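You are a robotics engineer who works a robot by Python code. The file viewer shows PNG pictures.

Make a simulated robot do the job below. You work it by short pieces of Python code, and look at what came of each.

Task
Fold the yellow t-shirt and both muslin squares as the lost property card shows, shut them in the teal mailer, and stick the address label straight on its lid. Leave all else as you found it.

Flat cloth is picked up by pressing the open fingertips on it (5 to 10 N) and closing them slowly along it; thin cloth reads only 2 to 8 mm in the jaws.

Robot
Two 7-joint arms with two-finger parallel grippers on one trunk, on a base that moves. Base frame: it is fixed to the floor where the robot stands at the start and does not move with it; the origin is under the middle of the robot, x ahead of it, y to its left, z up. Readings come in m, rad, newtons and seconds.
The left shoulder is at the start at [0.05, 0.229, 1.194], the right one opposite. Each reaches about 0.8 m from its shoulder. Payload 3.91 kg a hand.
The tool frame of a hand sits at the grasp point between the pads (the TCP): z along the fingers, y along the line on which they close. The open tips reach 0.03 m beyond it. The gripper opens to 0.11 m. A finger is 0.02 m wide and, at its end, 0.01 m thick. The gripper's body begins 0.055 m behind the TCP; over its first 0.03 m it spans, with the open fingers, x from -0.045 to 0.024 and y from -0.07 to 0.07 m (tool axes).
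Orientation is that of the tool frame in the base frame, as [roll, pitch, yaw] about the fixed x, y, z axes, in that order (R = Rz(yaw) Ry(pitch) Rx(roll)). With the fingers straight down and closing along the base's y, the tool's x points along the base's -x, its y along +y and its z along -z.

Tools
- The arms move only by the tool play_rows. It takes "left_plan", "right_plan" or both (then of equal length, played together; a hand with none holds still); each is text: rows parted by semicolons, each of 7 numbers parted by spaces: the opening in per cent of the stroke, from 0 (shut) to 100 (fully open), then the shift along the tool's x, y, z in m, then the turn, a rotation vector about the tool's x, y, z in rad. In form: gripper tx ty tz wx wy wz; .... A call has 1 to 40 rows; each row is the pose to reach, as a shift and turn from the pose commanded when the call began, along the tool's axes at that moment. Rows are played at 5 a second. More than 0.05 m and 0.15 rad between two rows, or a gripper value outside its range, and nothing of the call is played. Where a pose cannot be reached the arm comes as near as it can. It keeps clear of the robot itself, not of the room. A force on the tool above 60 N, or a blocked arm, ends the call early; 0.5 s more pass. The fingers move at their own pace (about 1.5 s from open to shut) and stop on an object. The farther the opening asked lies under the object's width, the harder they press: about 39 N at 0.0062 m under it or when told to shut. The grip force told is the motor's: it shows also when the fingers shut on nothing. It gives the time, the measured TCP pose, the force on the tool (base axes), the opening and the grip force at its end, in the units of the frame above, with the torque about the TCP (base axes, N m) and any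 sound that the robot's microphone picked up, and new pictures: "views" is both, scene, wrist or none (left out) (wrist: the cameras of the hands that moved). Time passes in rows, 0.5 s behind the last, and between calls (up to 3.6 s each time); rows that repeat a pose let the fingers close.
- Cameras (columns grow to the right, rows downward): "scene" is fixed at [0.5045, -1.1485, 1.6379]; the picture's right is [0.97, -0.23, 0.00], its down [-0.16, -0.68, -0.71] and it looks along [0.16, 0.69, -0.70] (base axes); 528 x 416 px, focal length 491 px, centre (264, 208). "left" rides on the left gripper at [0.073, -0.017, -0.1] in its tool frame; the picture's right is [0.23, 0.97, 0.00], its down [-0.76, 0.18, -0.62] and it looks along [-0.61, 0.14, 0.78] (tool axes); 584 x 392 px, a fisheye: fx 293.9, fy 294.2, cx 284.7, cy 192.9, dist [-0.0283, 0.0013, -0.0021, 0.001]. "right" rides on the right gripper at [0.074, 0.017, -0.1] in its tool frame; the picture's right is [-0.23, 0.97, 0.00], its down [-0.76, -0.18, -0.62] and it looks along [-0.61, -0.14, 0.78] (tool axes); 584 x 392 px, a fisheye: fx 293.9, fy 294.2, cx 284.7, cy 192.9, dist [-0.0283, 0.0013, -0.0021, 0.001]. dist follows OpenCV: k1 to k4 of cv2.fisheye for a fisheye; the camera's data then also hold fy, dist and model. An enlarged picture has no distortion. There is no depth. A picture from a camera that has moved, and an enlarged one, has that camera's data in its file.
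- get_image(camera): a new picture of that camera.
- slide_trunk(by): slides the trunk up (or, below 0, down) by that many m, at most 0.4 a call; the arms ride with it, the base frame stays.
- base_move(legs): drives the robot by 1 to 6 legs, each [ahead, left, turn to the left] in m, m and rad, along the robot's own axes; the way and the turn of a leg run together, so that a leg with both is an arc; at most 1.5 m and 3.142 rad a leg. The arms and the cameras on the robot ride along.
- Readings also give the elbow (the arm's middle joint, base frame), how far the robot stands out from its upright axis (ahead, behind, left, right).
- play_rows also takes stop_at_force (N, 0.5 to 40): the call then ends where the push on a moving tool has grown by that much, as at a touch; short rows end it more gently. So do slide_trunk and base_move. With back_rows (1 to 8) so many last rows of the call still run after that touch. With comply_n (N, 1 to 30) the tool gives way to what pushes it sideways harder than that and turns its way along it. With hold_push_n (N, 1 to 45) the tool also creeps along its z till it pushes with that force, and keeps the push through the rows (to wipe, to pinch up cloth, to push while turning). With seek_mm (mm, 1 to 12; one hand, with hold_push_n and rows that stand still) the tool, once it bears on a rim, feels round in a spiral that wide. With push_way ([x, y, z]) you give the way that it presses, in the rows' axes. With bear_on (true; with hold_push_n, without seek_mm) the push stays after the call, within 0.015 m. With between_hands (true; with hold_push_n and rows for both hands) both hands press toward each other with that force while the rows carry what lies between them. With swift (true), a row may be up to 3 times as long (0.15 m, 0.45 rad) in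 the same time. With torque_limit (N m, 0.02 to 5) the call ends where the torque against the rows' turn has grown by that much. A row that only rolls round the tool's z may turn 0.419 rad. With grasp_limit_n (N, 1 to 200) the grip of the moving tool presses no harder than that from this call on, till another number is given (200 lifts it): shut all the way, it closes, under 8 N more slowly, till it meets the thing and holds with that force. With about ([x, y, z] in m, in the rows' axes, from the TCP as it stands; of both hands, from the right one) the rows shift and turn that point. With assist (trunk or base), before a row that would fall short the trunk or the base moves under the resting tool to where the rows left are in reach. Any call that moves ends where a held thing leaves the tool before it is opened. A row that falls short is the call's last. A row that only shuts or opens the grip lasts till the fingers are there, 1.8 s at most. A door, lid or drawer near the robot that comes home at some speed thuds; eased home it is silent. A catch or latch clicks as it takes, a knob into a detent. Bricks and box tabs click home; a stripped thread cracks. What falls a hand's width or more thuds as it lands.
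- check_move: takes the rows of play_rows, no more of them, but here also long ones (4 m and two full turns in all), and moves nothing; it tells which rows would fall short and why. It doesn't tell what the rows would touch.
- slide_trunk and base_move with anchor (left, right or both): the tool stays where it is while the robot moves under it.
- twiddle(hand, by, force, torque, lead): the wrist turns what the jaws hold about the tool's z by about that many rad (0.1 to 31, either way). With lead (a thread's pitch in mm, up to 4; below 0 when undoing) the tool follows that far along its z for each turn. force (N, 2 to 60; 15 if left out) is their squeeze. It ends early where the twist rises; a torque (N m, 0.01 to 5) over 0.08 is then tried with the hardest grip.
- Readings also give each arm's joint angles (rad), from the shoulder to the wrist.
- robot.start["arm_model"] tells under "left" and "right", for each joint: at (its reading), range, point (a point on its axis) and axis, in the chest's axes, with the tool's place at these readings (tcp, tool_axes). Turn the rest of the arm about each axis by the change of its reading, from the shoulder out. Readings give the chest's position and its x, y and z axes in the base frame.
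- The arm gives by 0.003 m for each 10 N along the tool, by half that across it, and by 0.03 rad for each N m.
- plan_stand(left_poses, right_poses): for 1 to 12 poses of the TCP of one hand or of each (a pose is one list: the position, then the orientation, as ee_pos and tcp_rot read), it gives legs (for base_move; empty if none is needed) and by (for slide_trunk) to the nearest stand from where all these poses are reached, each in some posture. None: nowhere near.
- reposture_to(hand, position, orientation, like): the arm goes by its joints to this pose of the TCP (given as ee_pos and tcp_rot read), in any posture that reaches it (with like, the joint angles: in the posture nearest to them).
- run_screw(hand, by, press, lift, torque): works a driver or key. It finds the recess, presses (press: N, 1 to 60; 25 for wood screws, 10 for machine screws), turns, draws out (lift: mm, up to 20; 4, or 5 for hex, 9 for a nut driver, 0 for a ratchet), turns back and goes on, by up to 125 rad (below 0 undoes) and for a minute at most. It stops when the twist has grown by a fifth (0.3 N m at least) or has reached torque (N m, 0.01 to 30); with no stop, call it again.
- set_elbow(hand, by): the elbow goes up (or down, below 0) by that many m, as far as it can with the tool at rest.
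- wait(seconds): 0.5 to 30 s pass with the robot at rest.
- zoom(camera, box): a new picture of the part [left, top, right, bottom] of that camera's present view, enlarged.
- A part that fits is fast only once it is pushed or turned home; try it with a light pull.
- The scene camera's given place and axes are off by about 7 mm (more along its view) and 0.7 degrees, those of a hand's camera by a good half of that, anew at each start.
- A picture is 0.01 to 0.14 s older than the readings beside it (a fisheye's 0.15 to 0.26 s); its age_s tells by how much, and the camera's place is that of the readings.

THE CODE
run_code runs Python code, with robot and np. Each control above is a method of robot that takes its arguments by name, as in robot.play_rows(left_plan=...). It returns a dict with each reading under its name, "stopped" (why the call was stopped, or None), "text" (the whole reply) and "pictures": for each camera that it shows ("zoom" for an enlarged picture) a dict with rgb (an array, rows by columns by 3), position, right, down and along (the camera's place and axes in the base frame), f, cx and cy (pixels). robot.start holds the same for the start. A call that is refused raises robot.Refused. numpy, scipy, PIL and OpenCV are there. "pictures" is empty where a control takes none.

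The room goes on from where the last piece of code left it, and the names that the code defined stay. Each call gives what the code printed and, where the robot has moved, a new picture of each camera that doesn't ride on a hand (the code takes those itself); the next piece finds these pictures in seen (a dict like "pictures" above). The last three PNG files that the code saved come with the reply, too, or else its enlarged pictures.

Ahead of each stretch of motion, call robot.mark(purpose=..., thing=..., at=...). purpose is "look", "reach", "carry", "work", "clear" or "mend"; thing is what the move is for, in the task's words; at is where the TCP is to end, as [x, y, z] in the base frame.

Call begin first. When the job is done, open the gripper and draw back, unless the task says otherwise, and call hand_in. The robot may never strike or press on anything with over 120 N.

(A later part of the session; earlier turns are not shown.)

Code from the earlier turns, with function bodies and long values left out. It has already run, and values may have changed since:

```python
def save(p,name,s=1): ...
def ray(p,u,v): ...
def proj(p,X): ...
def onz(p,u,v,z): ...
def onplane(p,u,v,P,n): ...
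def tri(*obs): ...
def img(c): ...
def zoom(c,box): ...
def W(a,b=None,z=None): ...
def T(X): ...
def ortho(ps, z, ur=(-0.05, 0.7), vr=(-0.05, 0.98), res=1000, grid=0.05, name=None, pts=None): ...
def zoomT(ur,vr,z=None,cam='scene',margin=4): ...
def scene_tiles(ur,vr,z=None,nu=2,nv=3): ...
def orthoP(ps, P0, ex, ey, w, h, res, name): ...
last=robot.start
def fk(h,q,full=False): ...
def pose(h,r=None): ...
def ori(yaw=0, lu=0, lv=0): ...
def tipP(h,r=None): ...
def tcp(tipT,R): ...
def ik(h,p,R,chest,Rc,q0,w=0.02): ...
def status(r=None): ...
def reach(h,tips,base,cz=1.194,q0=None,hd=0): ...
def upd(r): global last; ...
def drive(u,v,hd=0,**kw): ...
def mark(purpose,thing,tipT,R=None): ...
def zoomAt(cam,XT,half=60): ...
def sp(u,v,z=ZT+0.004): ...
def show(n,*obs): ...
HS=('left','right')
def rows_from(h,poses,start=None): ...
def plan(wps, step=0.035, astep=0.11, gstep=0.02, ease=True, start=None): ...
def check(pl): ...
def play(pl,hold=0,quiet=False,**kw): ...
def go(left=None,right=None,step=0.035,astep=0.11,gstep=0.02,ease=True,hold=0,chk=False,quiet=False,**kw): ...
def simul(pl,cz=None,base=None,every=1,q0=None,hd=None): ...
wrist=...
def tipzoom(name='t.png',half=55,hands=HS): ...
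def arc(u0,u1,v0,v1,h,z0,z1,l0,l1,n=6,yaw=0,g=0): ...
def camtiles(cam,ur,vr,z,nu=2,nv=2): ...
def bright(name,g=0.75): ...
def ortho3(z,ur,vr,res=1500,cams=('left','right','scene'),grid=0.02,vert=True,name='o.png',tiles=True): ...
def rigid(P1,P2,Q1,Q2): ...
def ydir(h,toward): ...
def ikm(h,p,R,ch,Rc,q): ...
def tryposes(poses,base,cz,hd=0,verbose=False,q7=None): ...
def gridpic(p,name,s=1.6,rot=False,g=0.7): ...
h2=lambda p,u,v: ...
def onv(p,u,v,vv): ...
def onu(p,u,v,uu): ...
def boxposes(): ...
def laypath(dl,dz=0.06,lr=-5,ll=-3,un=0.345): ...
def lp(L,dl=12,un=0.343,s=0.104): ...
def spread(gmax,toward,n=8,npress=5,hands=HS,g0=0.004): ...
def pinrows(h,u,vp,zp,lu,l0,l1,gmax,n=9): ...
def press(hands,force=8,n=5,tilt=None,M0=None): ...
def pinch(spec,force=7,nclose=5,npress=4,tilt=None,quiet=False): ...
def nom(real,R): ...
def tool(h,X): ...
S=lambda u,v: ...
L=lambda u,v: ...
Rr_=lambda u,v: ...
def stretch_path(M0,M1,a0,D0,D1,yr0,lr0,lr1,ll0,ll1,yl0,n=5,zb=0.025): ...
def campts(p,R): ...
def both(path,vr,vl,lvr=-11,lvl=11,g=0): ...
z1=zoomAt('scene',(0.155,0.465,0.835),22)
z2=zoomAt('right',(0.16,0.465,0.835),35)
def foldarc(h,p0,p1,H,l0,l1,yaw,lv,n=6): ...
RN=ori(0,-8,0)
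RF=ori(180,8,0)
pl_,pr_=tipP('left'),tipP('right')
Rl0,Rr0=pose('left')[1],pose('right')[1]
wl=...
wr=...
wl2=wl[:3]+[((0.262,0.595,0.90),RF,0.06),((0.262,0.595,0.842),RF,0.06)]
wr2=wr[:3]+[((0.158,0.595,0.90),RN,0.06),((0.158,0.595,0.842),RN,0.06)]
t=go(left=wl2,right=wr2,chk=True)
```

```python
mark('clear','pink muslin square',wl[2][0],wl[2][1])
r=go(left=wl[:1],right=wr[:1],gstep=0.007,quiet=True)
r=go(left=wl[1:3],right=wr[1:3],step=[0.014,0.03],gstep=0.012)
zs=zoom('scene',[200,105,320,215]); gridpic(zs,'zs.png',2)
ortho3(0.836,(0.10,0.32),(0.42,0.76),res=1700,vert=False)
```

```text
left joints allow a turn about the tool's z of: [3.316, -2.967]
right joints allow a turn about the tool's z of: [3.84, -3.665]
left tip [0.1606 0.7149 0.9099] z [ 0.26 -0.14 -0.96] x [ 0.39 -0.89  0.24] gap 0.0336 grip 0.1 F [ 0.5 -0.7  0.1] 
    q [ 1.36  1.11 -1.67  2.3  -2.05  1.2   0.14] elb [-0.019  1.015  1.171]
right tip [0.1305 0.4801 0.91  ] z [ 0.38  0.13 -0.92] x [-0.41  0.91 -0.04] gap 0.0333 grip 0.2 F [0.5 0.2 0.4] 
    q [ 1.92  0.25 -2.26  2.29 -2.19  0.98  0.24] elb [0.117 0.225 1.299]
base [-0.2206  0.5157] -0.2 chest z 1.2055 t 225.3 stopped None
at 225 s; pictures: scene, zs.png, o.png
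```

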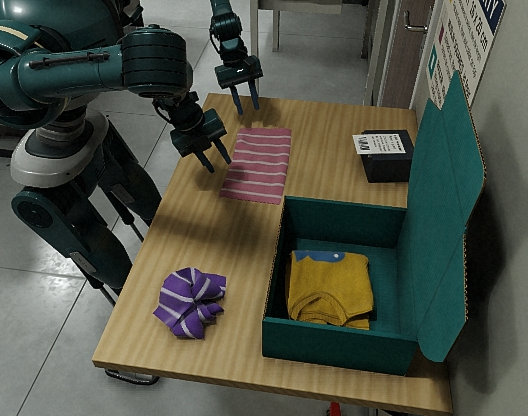

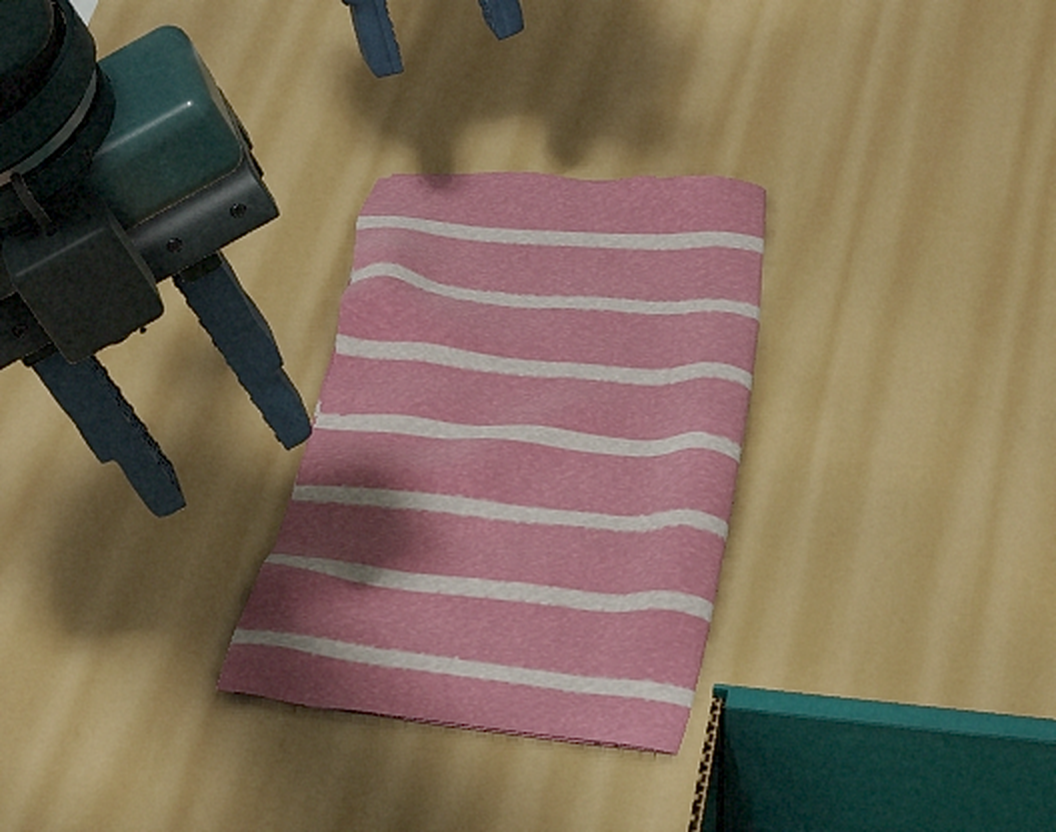

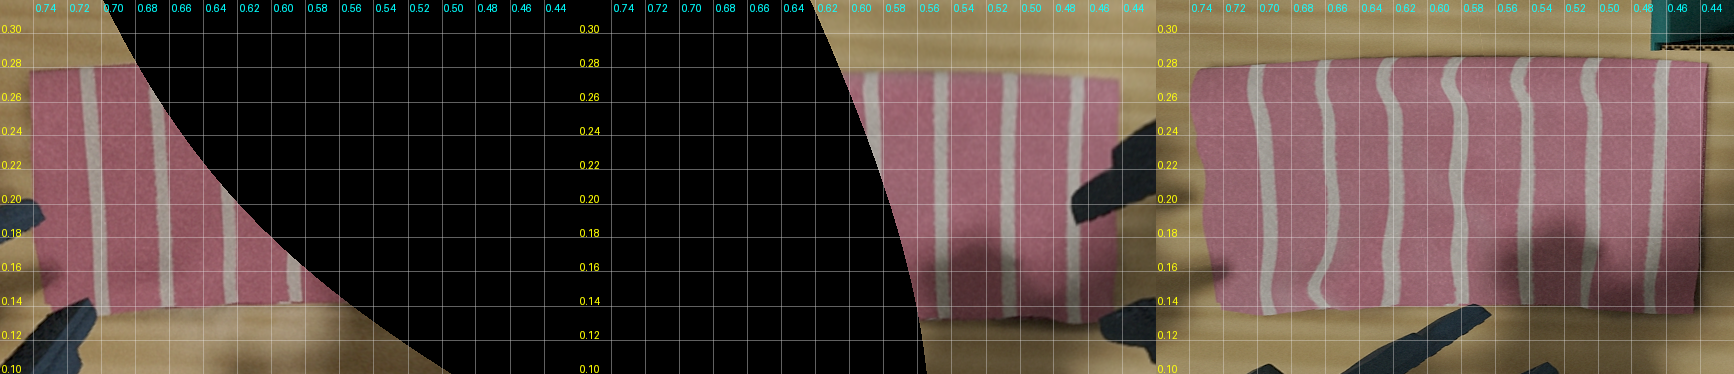

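```python
mark('reach','pink muslin square: middle of the folded strip',(0.26,0.591,0.842),RF)
wl=[((0.215,0.665,0.915),ori(150,-3,4),0.048),((0.260,0.591,0.875),RF,0.056)]
wr=[((0.143,0.535,0.91),ori(-30,-14,-4),0.048),((0.157,0.590,0.875),RN,0.056)]
t=go(left=wl,right=wr,chk=True,astep=0.12)
if 'short' not in t:
    r=go(left=wl,right=wr,astep=0.12)
    M0={h:np.array(r[h+'_moment']) for h in HS}
    ortho3(0.837,(0.10,0.32),(0.42,0.76),res=1700,vert=False)
    wrist('w.png',1.5,rot=False); bright('w.png')
```

```text
12 rows: every row is in reach
left joints allow a turn about the tool's z of: [4.014, -1.92]
right joints allow a turn about the tool's z of: [4.189, -1.571]
left tip [0.2591 0.591  0.8749] z [-0.14  0.   -0.99] x [ 0.99 -0.   -0.14] gap 0.0563 grip 0.0 F [ 0.4 -0.3  0.6] 
    q [ 1.35  0.36 -1.59  1.37 -1.64  1.51  1.02] elb [0.12  0.835 1.137]
right tip [0.1565 0.5896 0.8749] z [ 0.14 -0.   -0.99] x [-0.99  0.   -0.14] gap 0.0563 grip 0.0 F [0.  0.2 0.5] 
    q [ 1.85 -0.16 -2.2   1.68 -1.48  0.92 -1.39] elb [0.123 0.352 1.276]
base [-0.2206  0.5157] -0.2 chest z 1.2036 t 228.3 stopped None
at 228 s; pictures: scene, o.png, w.png
```

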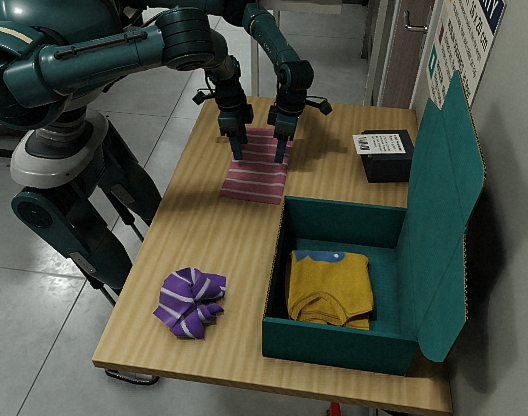

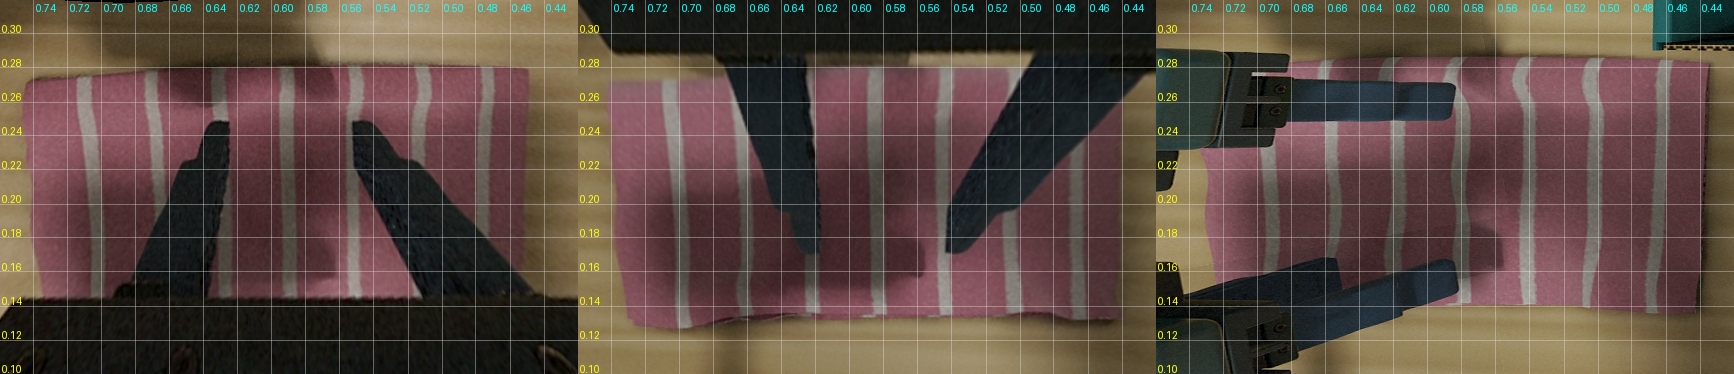

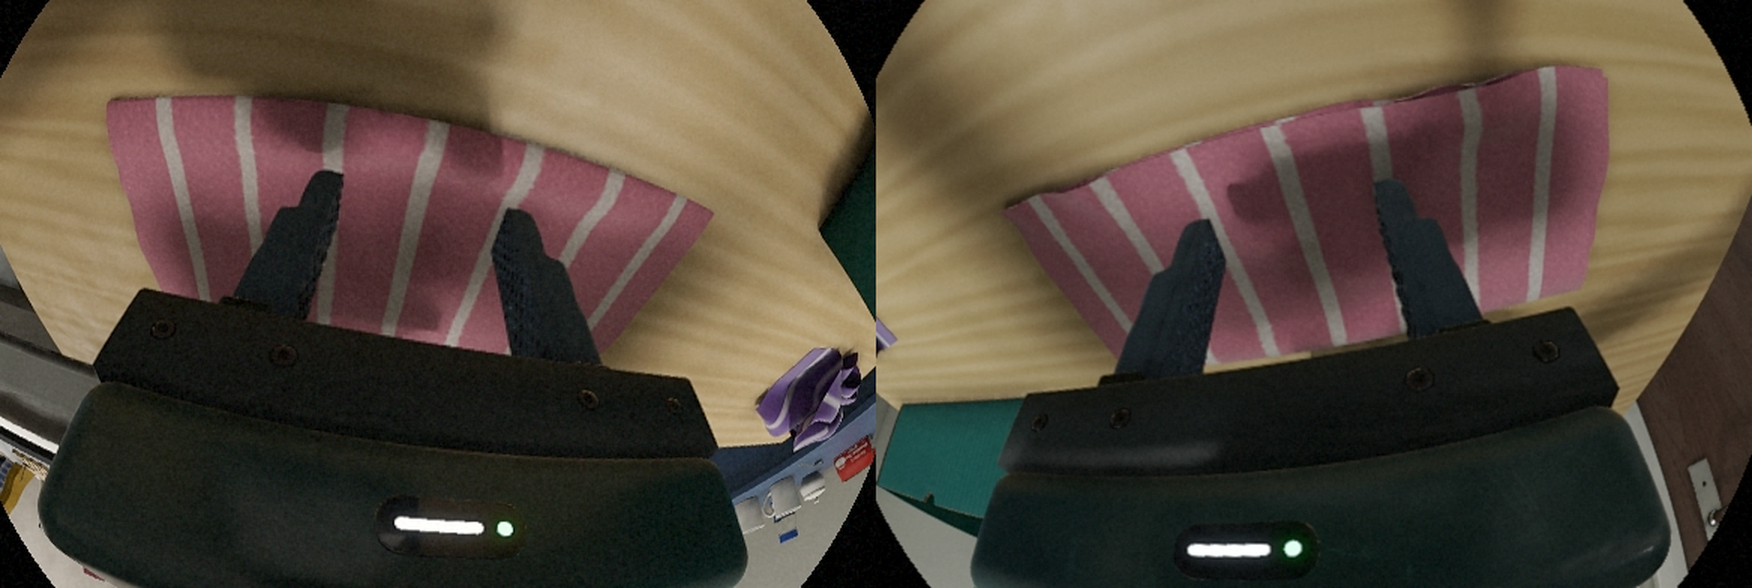

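```python
r=go(left=[((0.260,0.5955,0.845),RF,0.056)],right=[((0.155,0.592,0.846),RN,0.056)],step=0.016,quiet=True)
o=press(HS,force=8,n=5,M0=M0)
```

```text
left tip [0.2602 0.5948 0.8426] F [-0.9  0.1 -8.3] M [ 0.255  0.005 -0.054] y off -0.0312 ydir [-0.002 -1.    -0.002]
right tip [0.1549 0.5924 0.8446] F [-0.9  0.4 -6.8] M [ 0.002  0.032 -0.   ] y off -0.0026 ydir [0.002 1.    0.002]
at 231 s; pictures: scene
```

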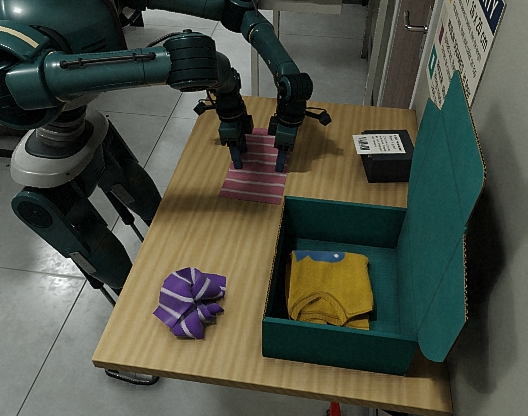

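```python
mark('work','pink muslin square: pinch at the second crease',(0.26,0.595,0.842),RF)
o=press(HS,force=8,n=3,M0=M0,tilt={'left':1.0})
```

```text
left tip [0.26   0.5947 0.8426] F [ 1.  -0.6 -7.4] M [-0.106  0.04  -0.017] y off 0.0176 ydir [-0.002 -1.    -0.011]
right tip [0.1551 0.5925 0.8446] F [ 0.5 -0.  -9.7] M [-0.     0.085 -0.01 ] y off 0.0002 ydir [0.002 1.    0.002]
at 232 s; pictures: scene
```

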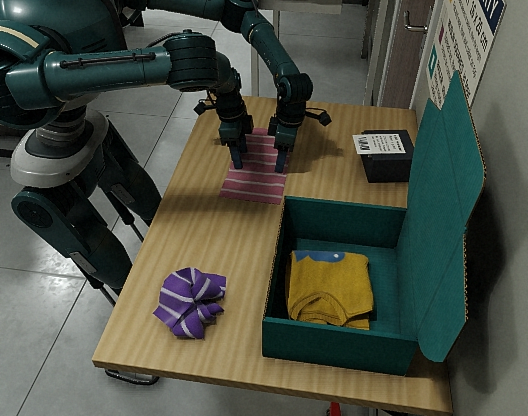

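```python
Z=np.zeros(3)
r=pinch({'left':(Z,Z),'right':(Z,Z)},force=8,nclose=7,npress=1,tilt={'left':-0.25})
zs=zoom('scene',[200,105,320,215]); gridpic(zs,'zs.png',2)
wrist('w.png',1.5,rot=False); bright('w.png',0.6)
```

```text
pinch: stopped in row 7 (left hand): the held thing left the tool; the commanded pose is now the measured one
left tip [0.2605 0.5948 0.8425] z [-0.14  0.01 -0.99] x [ 0.99 -0.   -0.14] gap 0.0024 grip 31.8 F [-0.4  0.   3.1] 
    q [ 1.3   0.34 -1.62  1.32 -1.68  1.46  0.99] elb [0.117 0.831 1.123]
right tip [0.1562 0.5918 0.8448] z [ 0.14  0.   -0.99] x [-0.99  0.   -0.14] gap 0.0095 grip 39.6 F [1.1 0.2 2.7] 
    q [ 1.72 -0.14 -2.18  1.63 -1.6   0.96 -1.36] elb [0.131 0.347 1.238]
base [-0.2206  0.5157] -0.2 chest z 1.2048 t 236.3 stopped None
at 236 s; pictures: scene, zs.png, w.png
```

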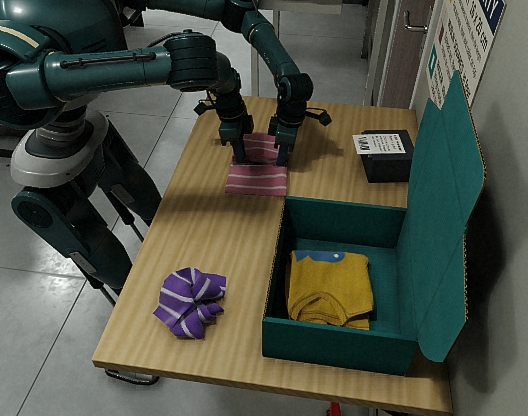

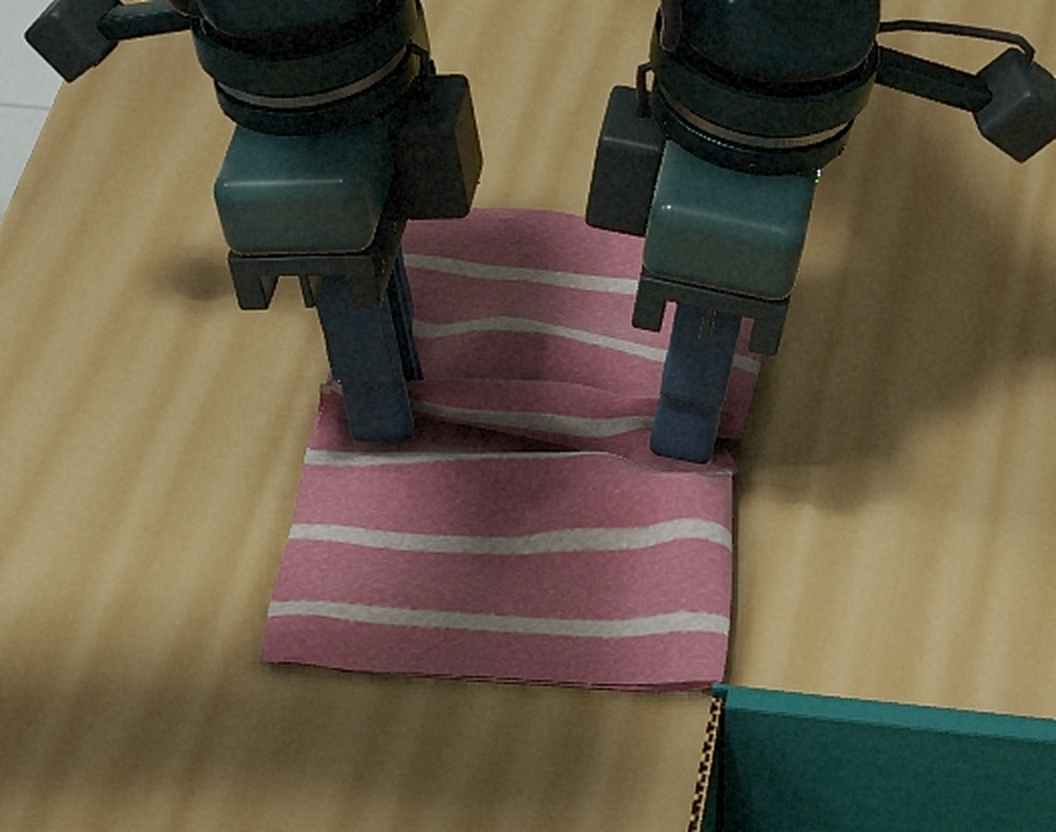

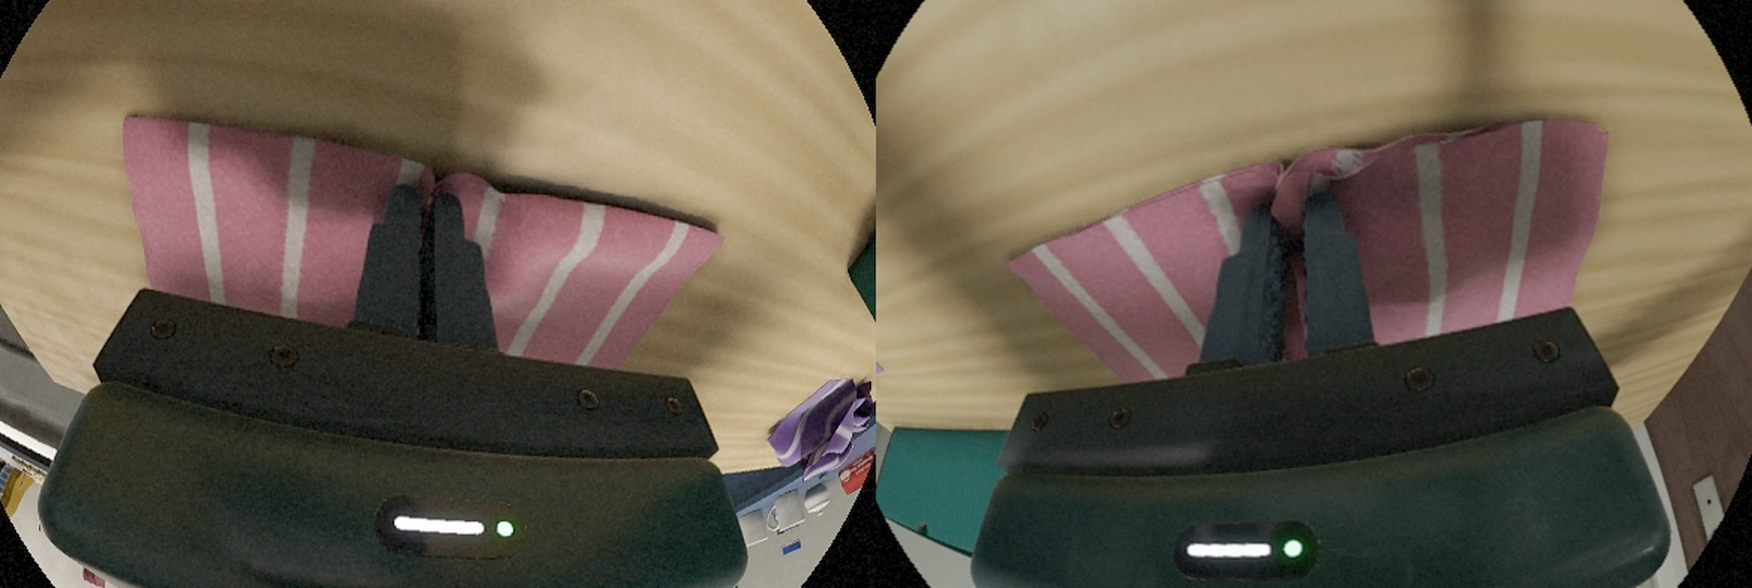

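```python
a=zoomAt('left',tipP('left'),45); gridpic(a,'z1.png',1.5,g=0.55)
b=zoomAt('right',tipP('right'),45); gridpic(b,'z2.png',1.5,g=0.55)
c=zoomAt('scene',(0.21,0.59,0.845),32); gridpic(c,'z3.png',2,g=0.6)
```

```text
at 236 s; pictures: z1.png, z2.png, z3.png
```

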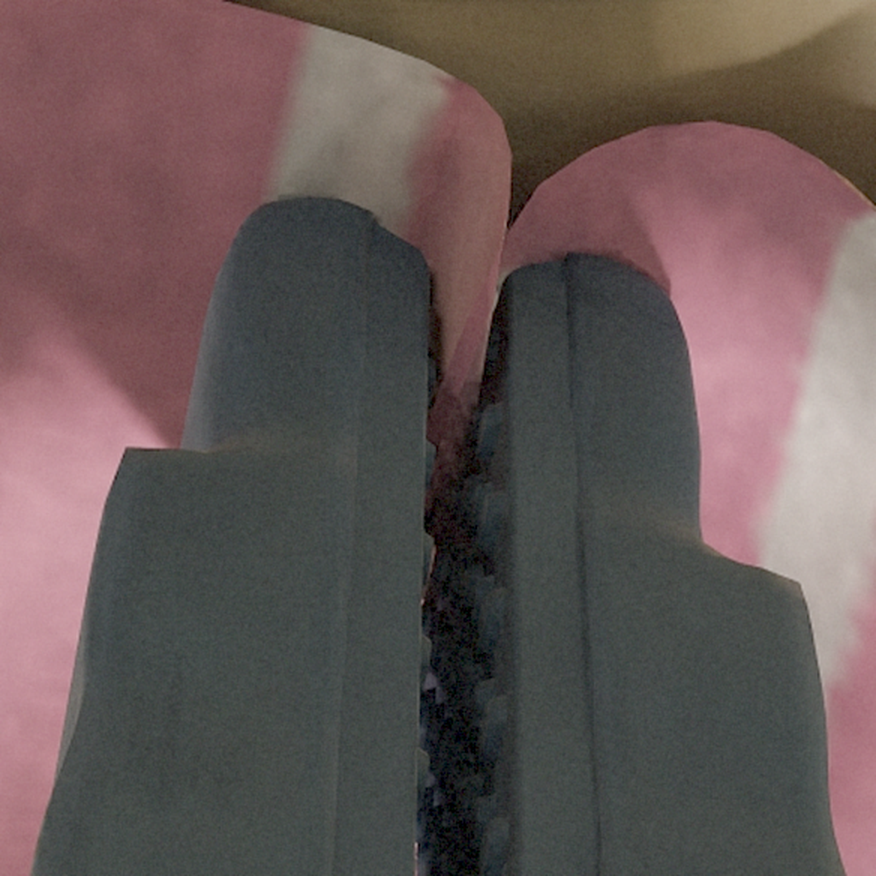

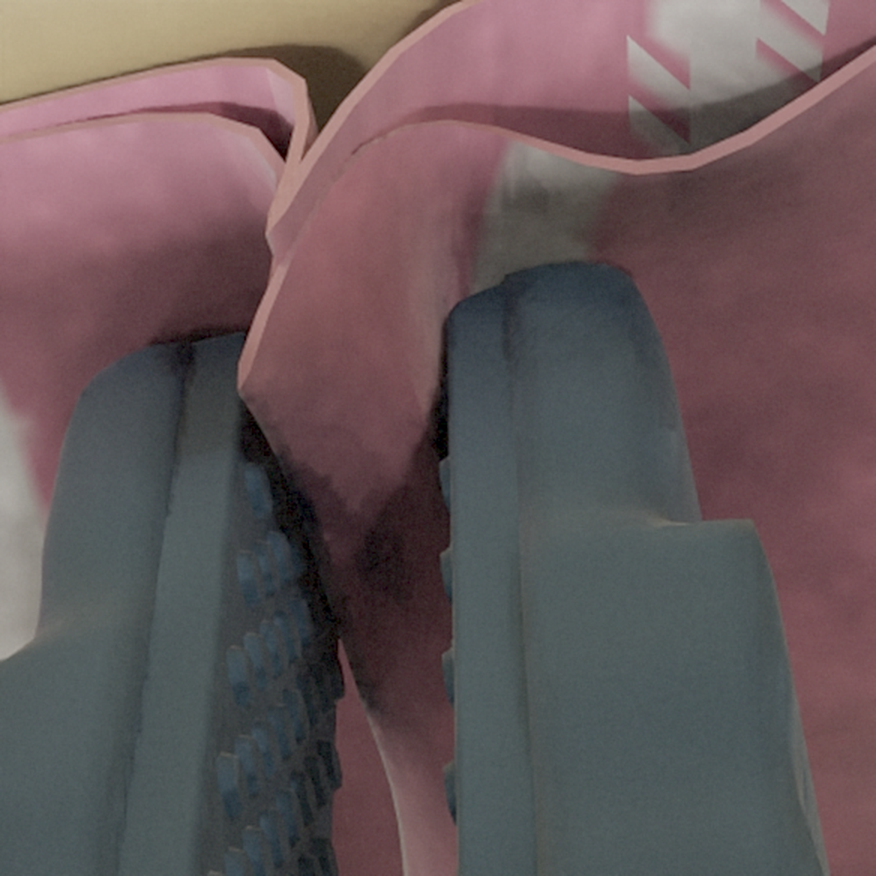

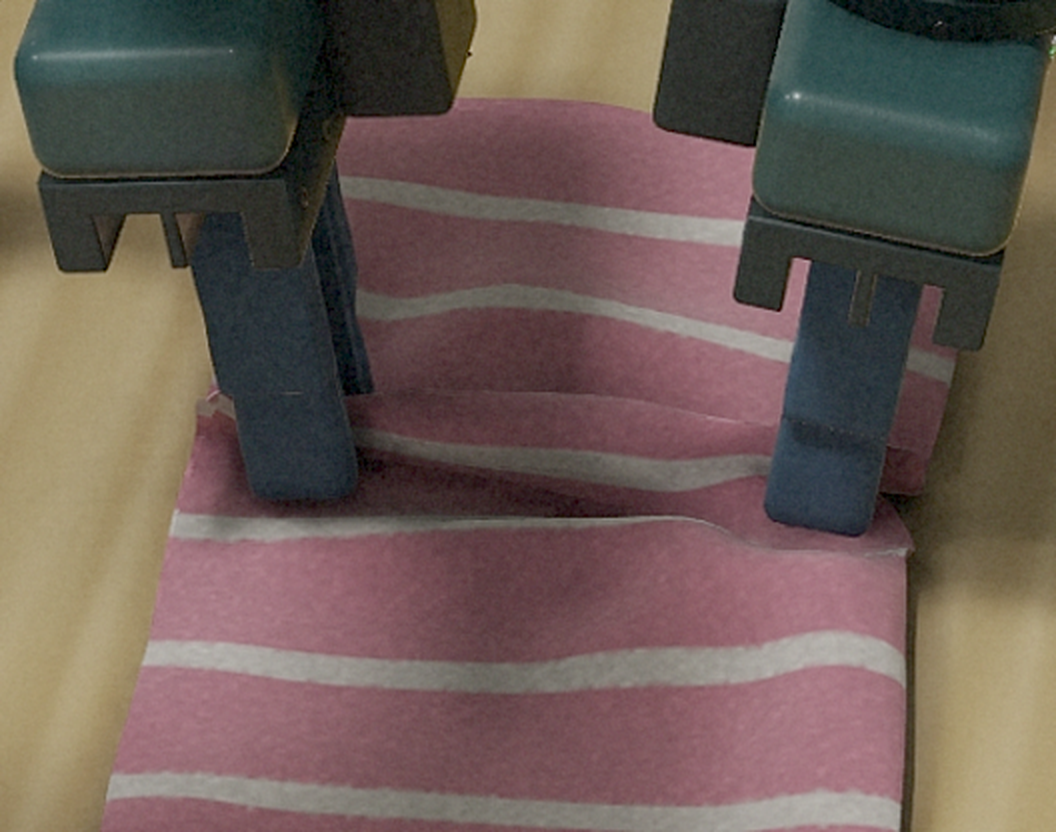

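```python
mark('work','pink muslin square: second fold, lifted by its crease',(0.26,0.595,0.99),RF)
r=go(left=[((0.260,0.595,0.905),RF,0)],right=[((0.156,0.592,0.907),RN,0)],step=0.015)
zs=zoom('scene',[200,105,320,215]); gridpic(zs,'zs.png',2)
wrist('w.png',1.5,rot=False); bright('w.png',0.6)
```

```text
left joints allow a turn about the tool's z of: [4.014, -1.92]
right joints allow a turn about the tool's z of: [4.538, -1.571]
left tip [0.2603 0.596  0.9039] z [-0.14 -0.   -0.99] x [ 0.99 -0.   -0.14] gap 0.0024 grip 31.7 F [ 0.4 -0.5  0.5] 
    q [ 1.39  0.38 -1.56  1.4  -1.61  1.56  1.02] elb [0.12  0.841 1.151]
right tip [0.156  0.5923 0.9058] z [ 0.14  0.   -0.99] x [-0.99  0.   -0.14] gap 0.0091 grip 39.1 F [ 0.1 -0.1  0.1] 
    q [ 1.83 -0.09 -2.08  1.7  -1.5   1.04 -1.4 ] elb [0.127 0.332 1.275]
base [-0.2206  0.5157] -0.2 chest z 1.2048 t 238.0 stopped None
at 238 s; pictures: scene, zs.png, w.png
```

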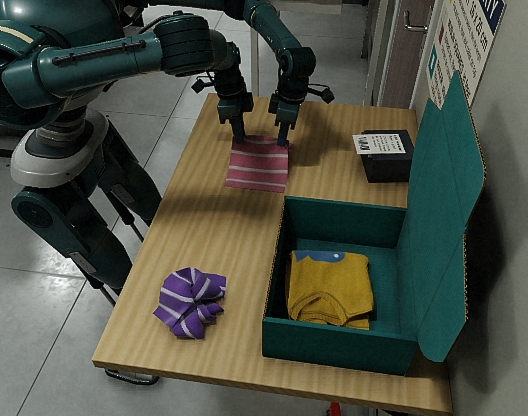

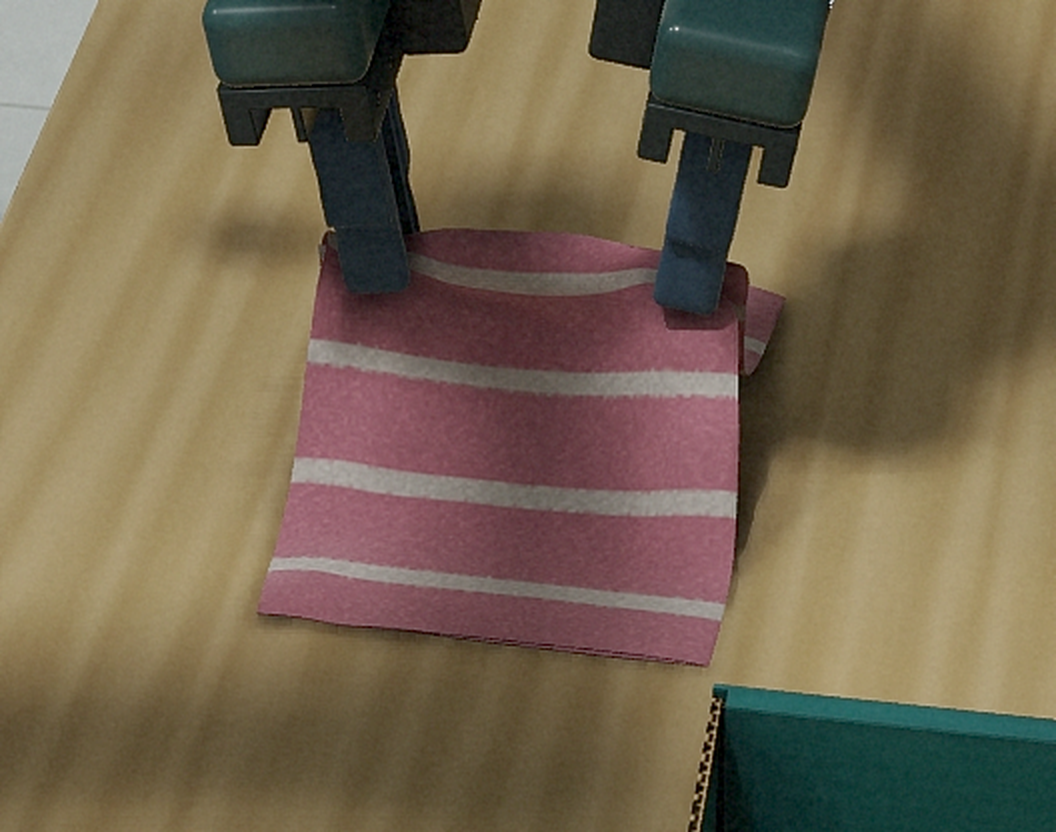

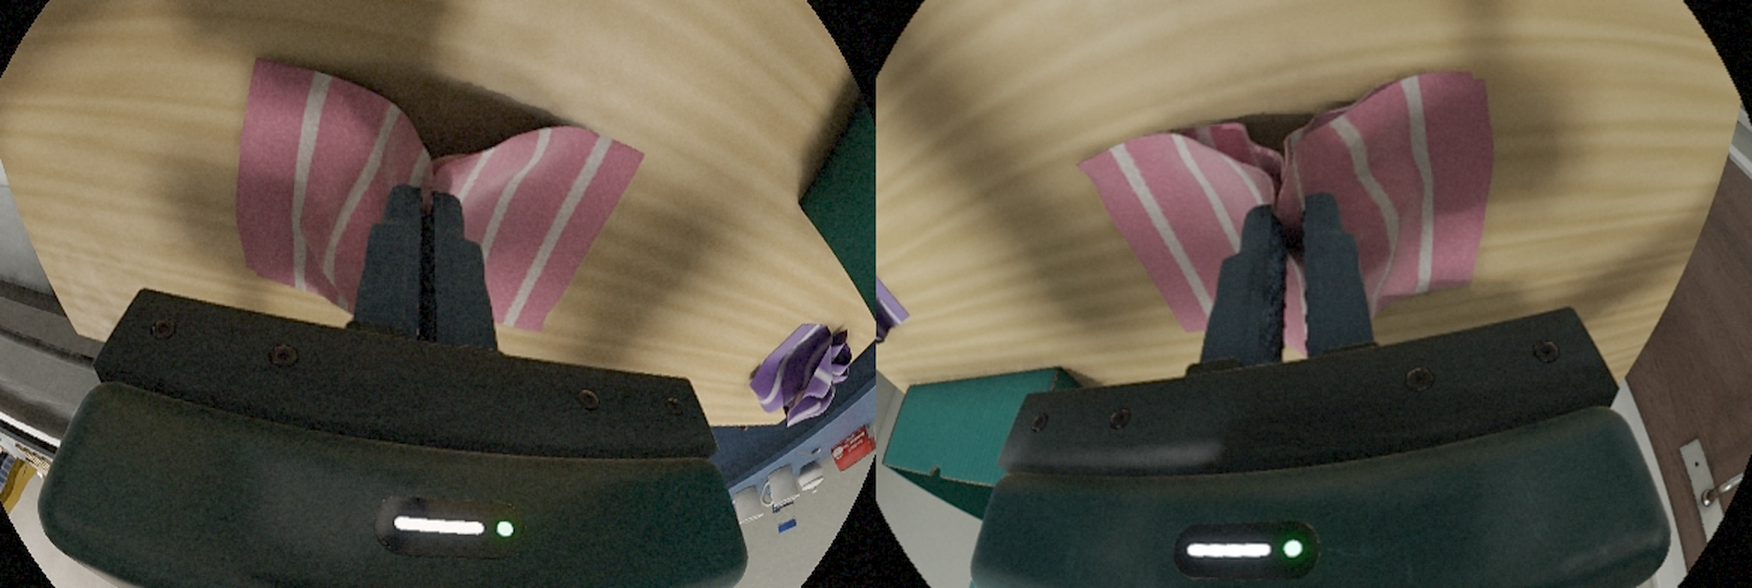

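```python
b=zoom('right',[130,30,400,200]); gridpic(b,'z2.png',2,g=0.55)
```

```text
at 238 s; pictures: z2.png
```

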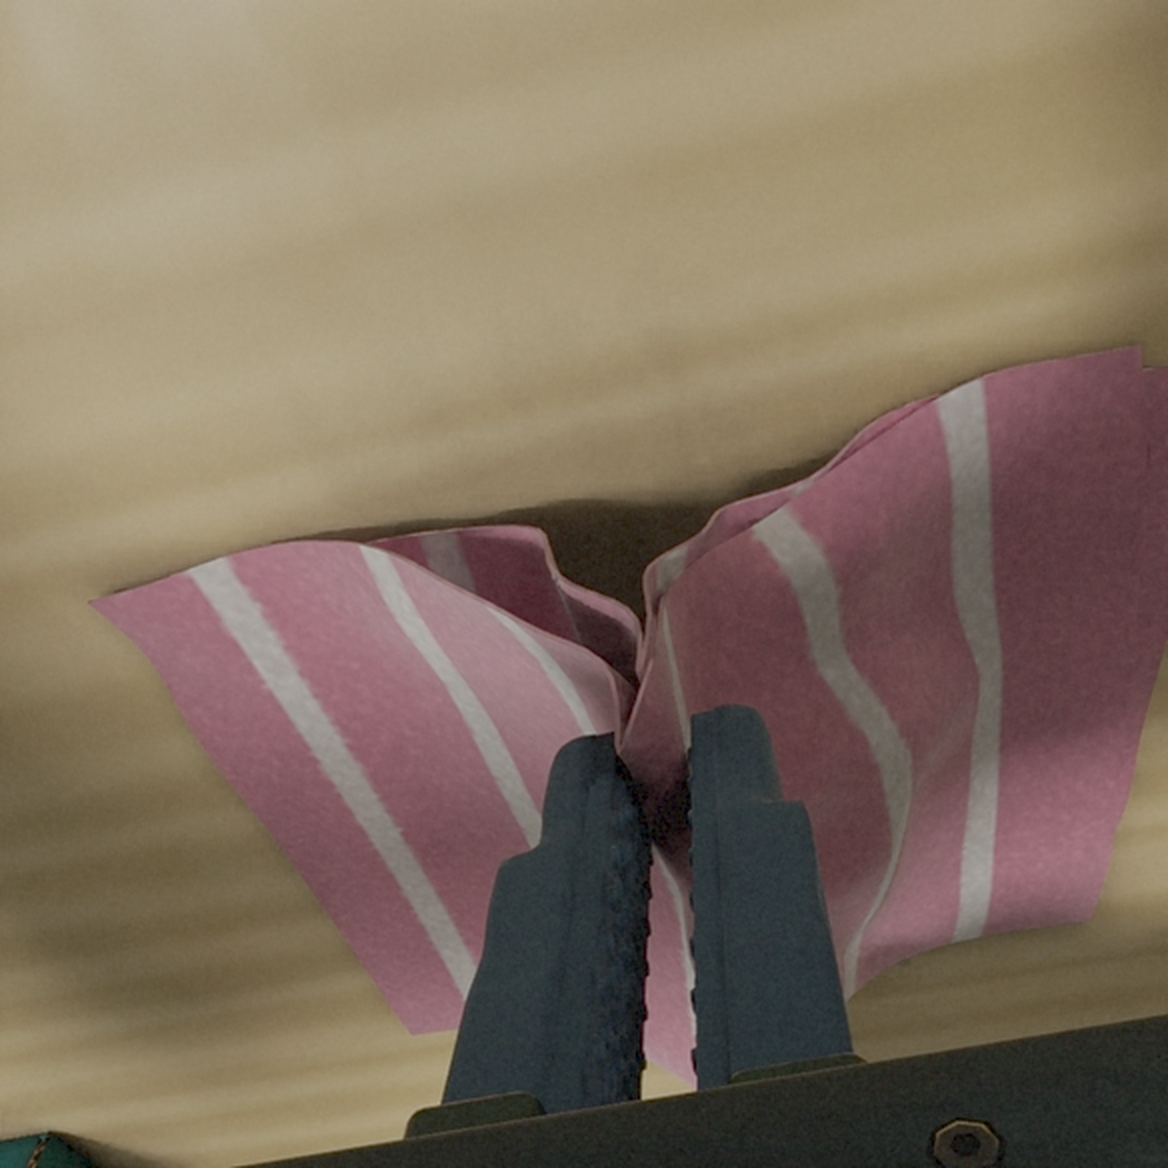

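```python
def lay(path,un=0.343,uf=0.447,sh=(0,0,0),g=0,dv=0.0):
    wl=[(np.array([uf,v+dv,z])+sh,ori(180,-5,lv+12),g) for v,z,lv in path]; wr=[(np.array([un,v,z])+sh,ori(0,-6,lv),g) for v,z,lv in path]
    return wl,wr
b=last['robot x, y, heading']; bT=T([b[0],b[1],0])
for bv in (0.16,0.19,0.22):
    sh=np.array([bT[0]+0.162,bT[1]-bv,0])
    wl,wr=lay([(0.30,1.11,-8),(0.28,0.99,-10),(0.225,0.925,-12),(0.178,0.88,-12),(0.15,0.885,-8),(0.15,1.0,-8)],sh=sh)
    print(bv,end=' '); t=go(left=wl,right=wr,chk=True)
```

```text
0.16 21 rows: every row is in reach
0.19 21 rows: every row is in reach
0.22 21 rows: left hand would fall short: row 16, 17, 18 (row 16: joint 2 at its end (1 is at the shoulder); short by 0.003 m and 0.0 rad; another posture of the arm reaches the last pose; with assist the robot looks for a place from which the rows are in reach)
at 238 s; pictures: scene
```

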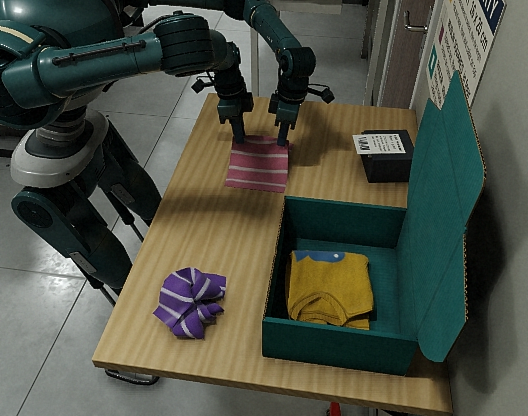

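```python
sh=np.array([bT[0]+0.162,bT[1]-0.17,0])
wl,wr=lay([(0.31,1.11,-8)],un=0.331,uf=0.435,sh=sh)
wl=[((0.275,0.605,0.985),ori(180,4,1),0)]+wl; wr=[((0.171,0.603,0.986),ori(0,-7.5,-2),0)]+wr
t=go(left=wl,right=wr,chk=True,step=0.025)
if 'short' not in t:
    mark('carry','pink muslin square to the mailer',(0.443,0.178,0.885),ori(180,-5,0))
    r=go(left=wl,right=wr,step=0.025,quiet=True)
    print(r['stopped'],r['left_finger_gap'],r['right_finger_gap'])
    zs=zoomAt('scene',(0.33,0.65,1.03),50); gridpic(zs,'zs.png',1.6)
    wrist('w.png',1.5,rot=False); bright('w.png',0.6)
```

```text
12 rows: every row is in reach
None 0.0024 0.0091
at 241 s; pictures: scene, zs.png, w.png
```

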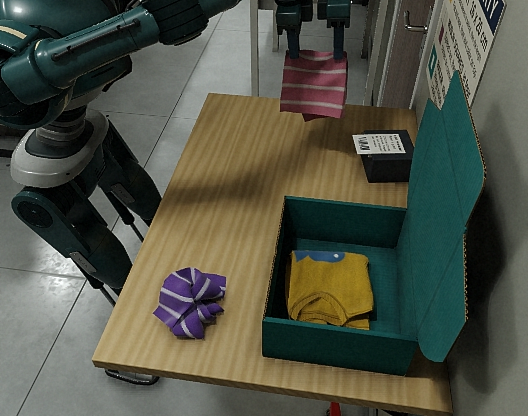

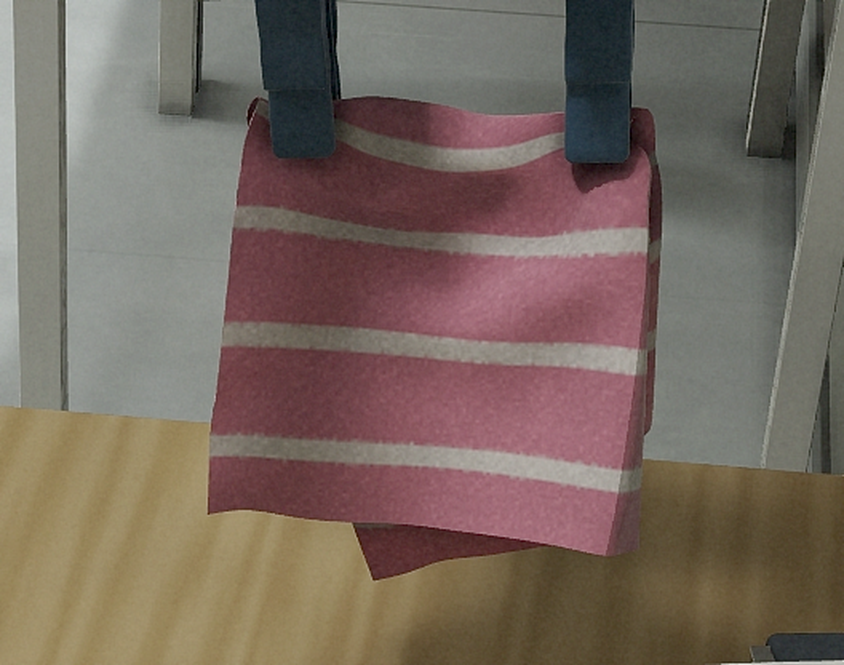

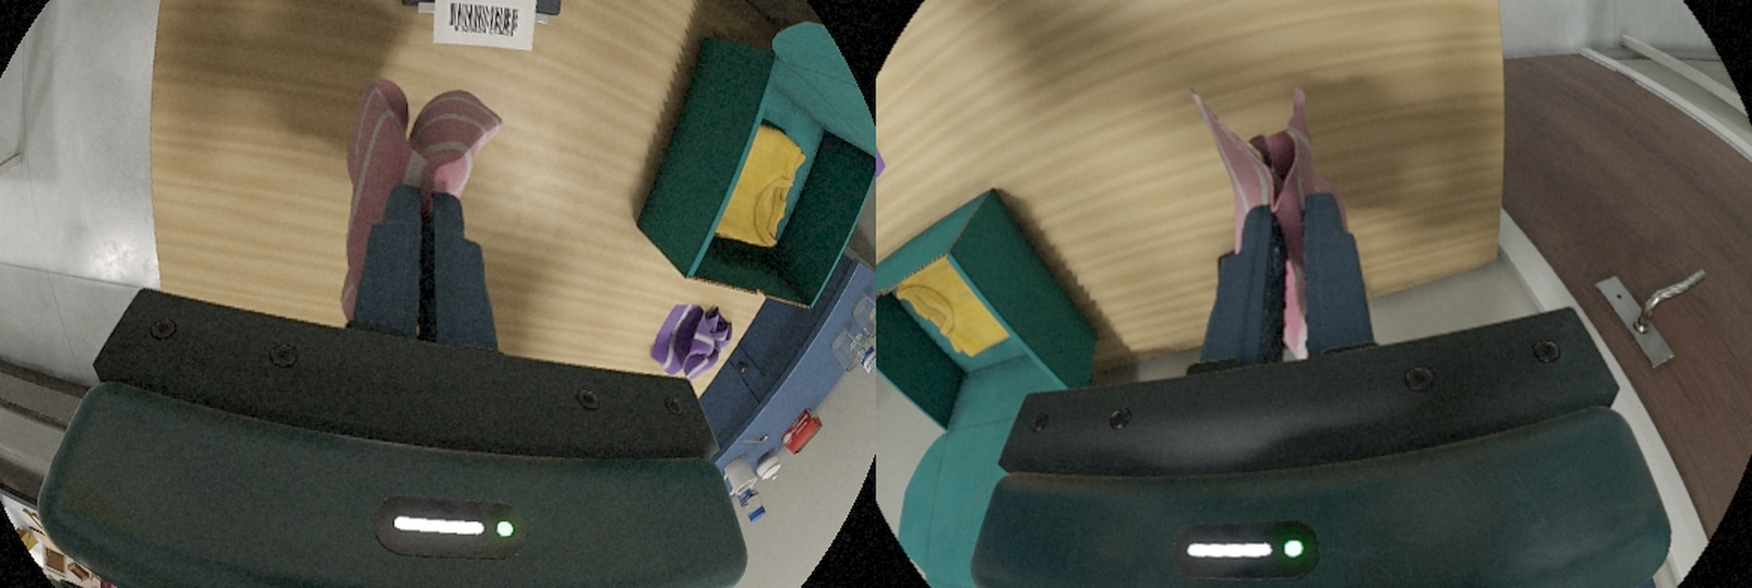

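```python
b=zoom('right',[190,40,330,170]); gridpic(b,'z2.png',1.7,g=0.5)
a=zoom('left',[210,30,350,170]); gridpic(a,'z1.png',1.5,g=0.5)
zs=zoomAt('scene',(0.33,0.65,1.03),42); gridpic(zs,'zs.png',2,g=0.55)
status()
```

```text
left tip [0.3753 0.6552 1.1101] z [ 0.09 -0.07 -0.99] x [1.   0.   0.09] gap 0.0024 grip 32.0 F [ 0.3 -0.7  0.3] 
    q [ 1.72  0.38 -1.4   1.06 -1.56  1.72  0.7 ] elb [0.122 0.842 1.251]
right tip [0.2726 0.6565 1.1095] z [ 0.1   0.13 -0.99] x [-0.99  0.   -0.1 ] gap 0.0091 grip 38.5 F [0.5 0.2 0.4] 
    q [ 1.95 -0.18 -1.74  1.   -1.16  1.42 -2.  ] elb [0.109 0.362 1.315]
base [-0.2206  0.5157] -0.2 chest z 1.2054 t 240.9 stopped None
at 241 s; pictures: z2.png, z1.png, zs.png
```

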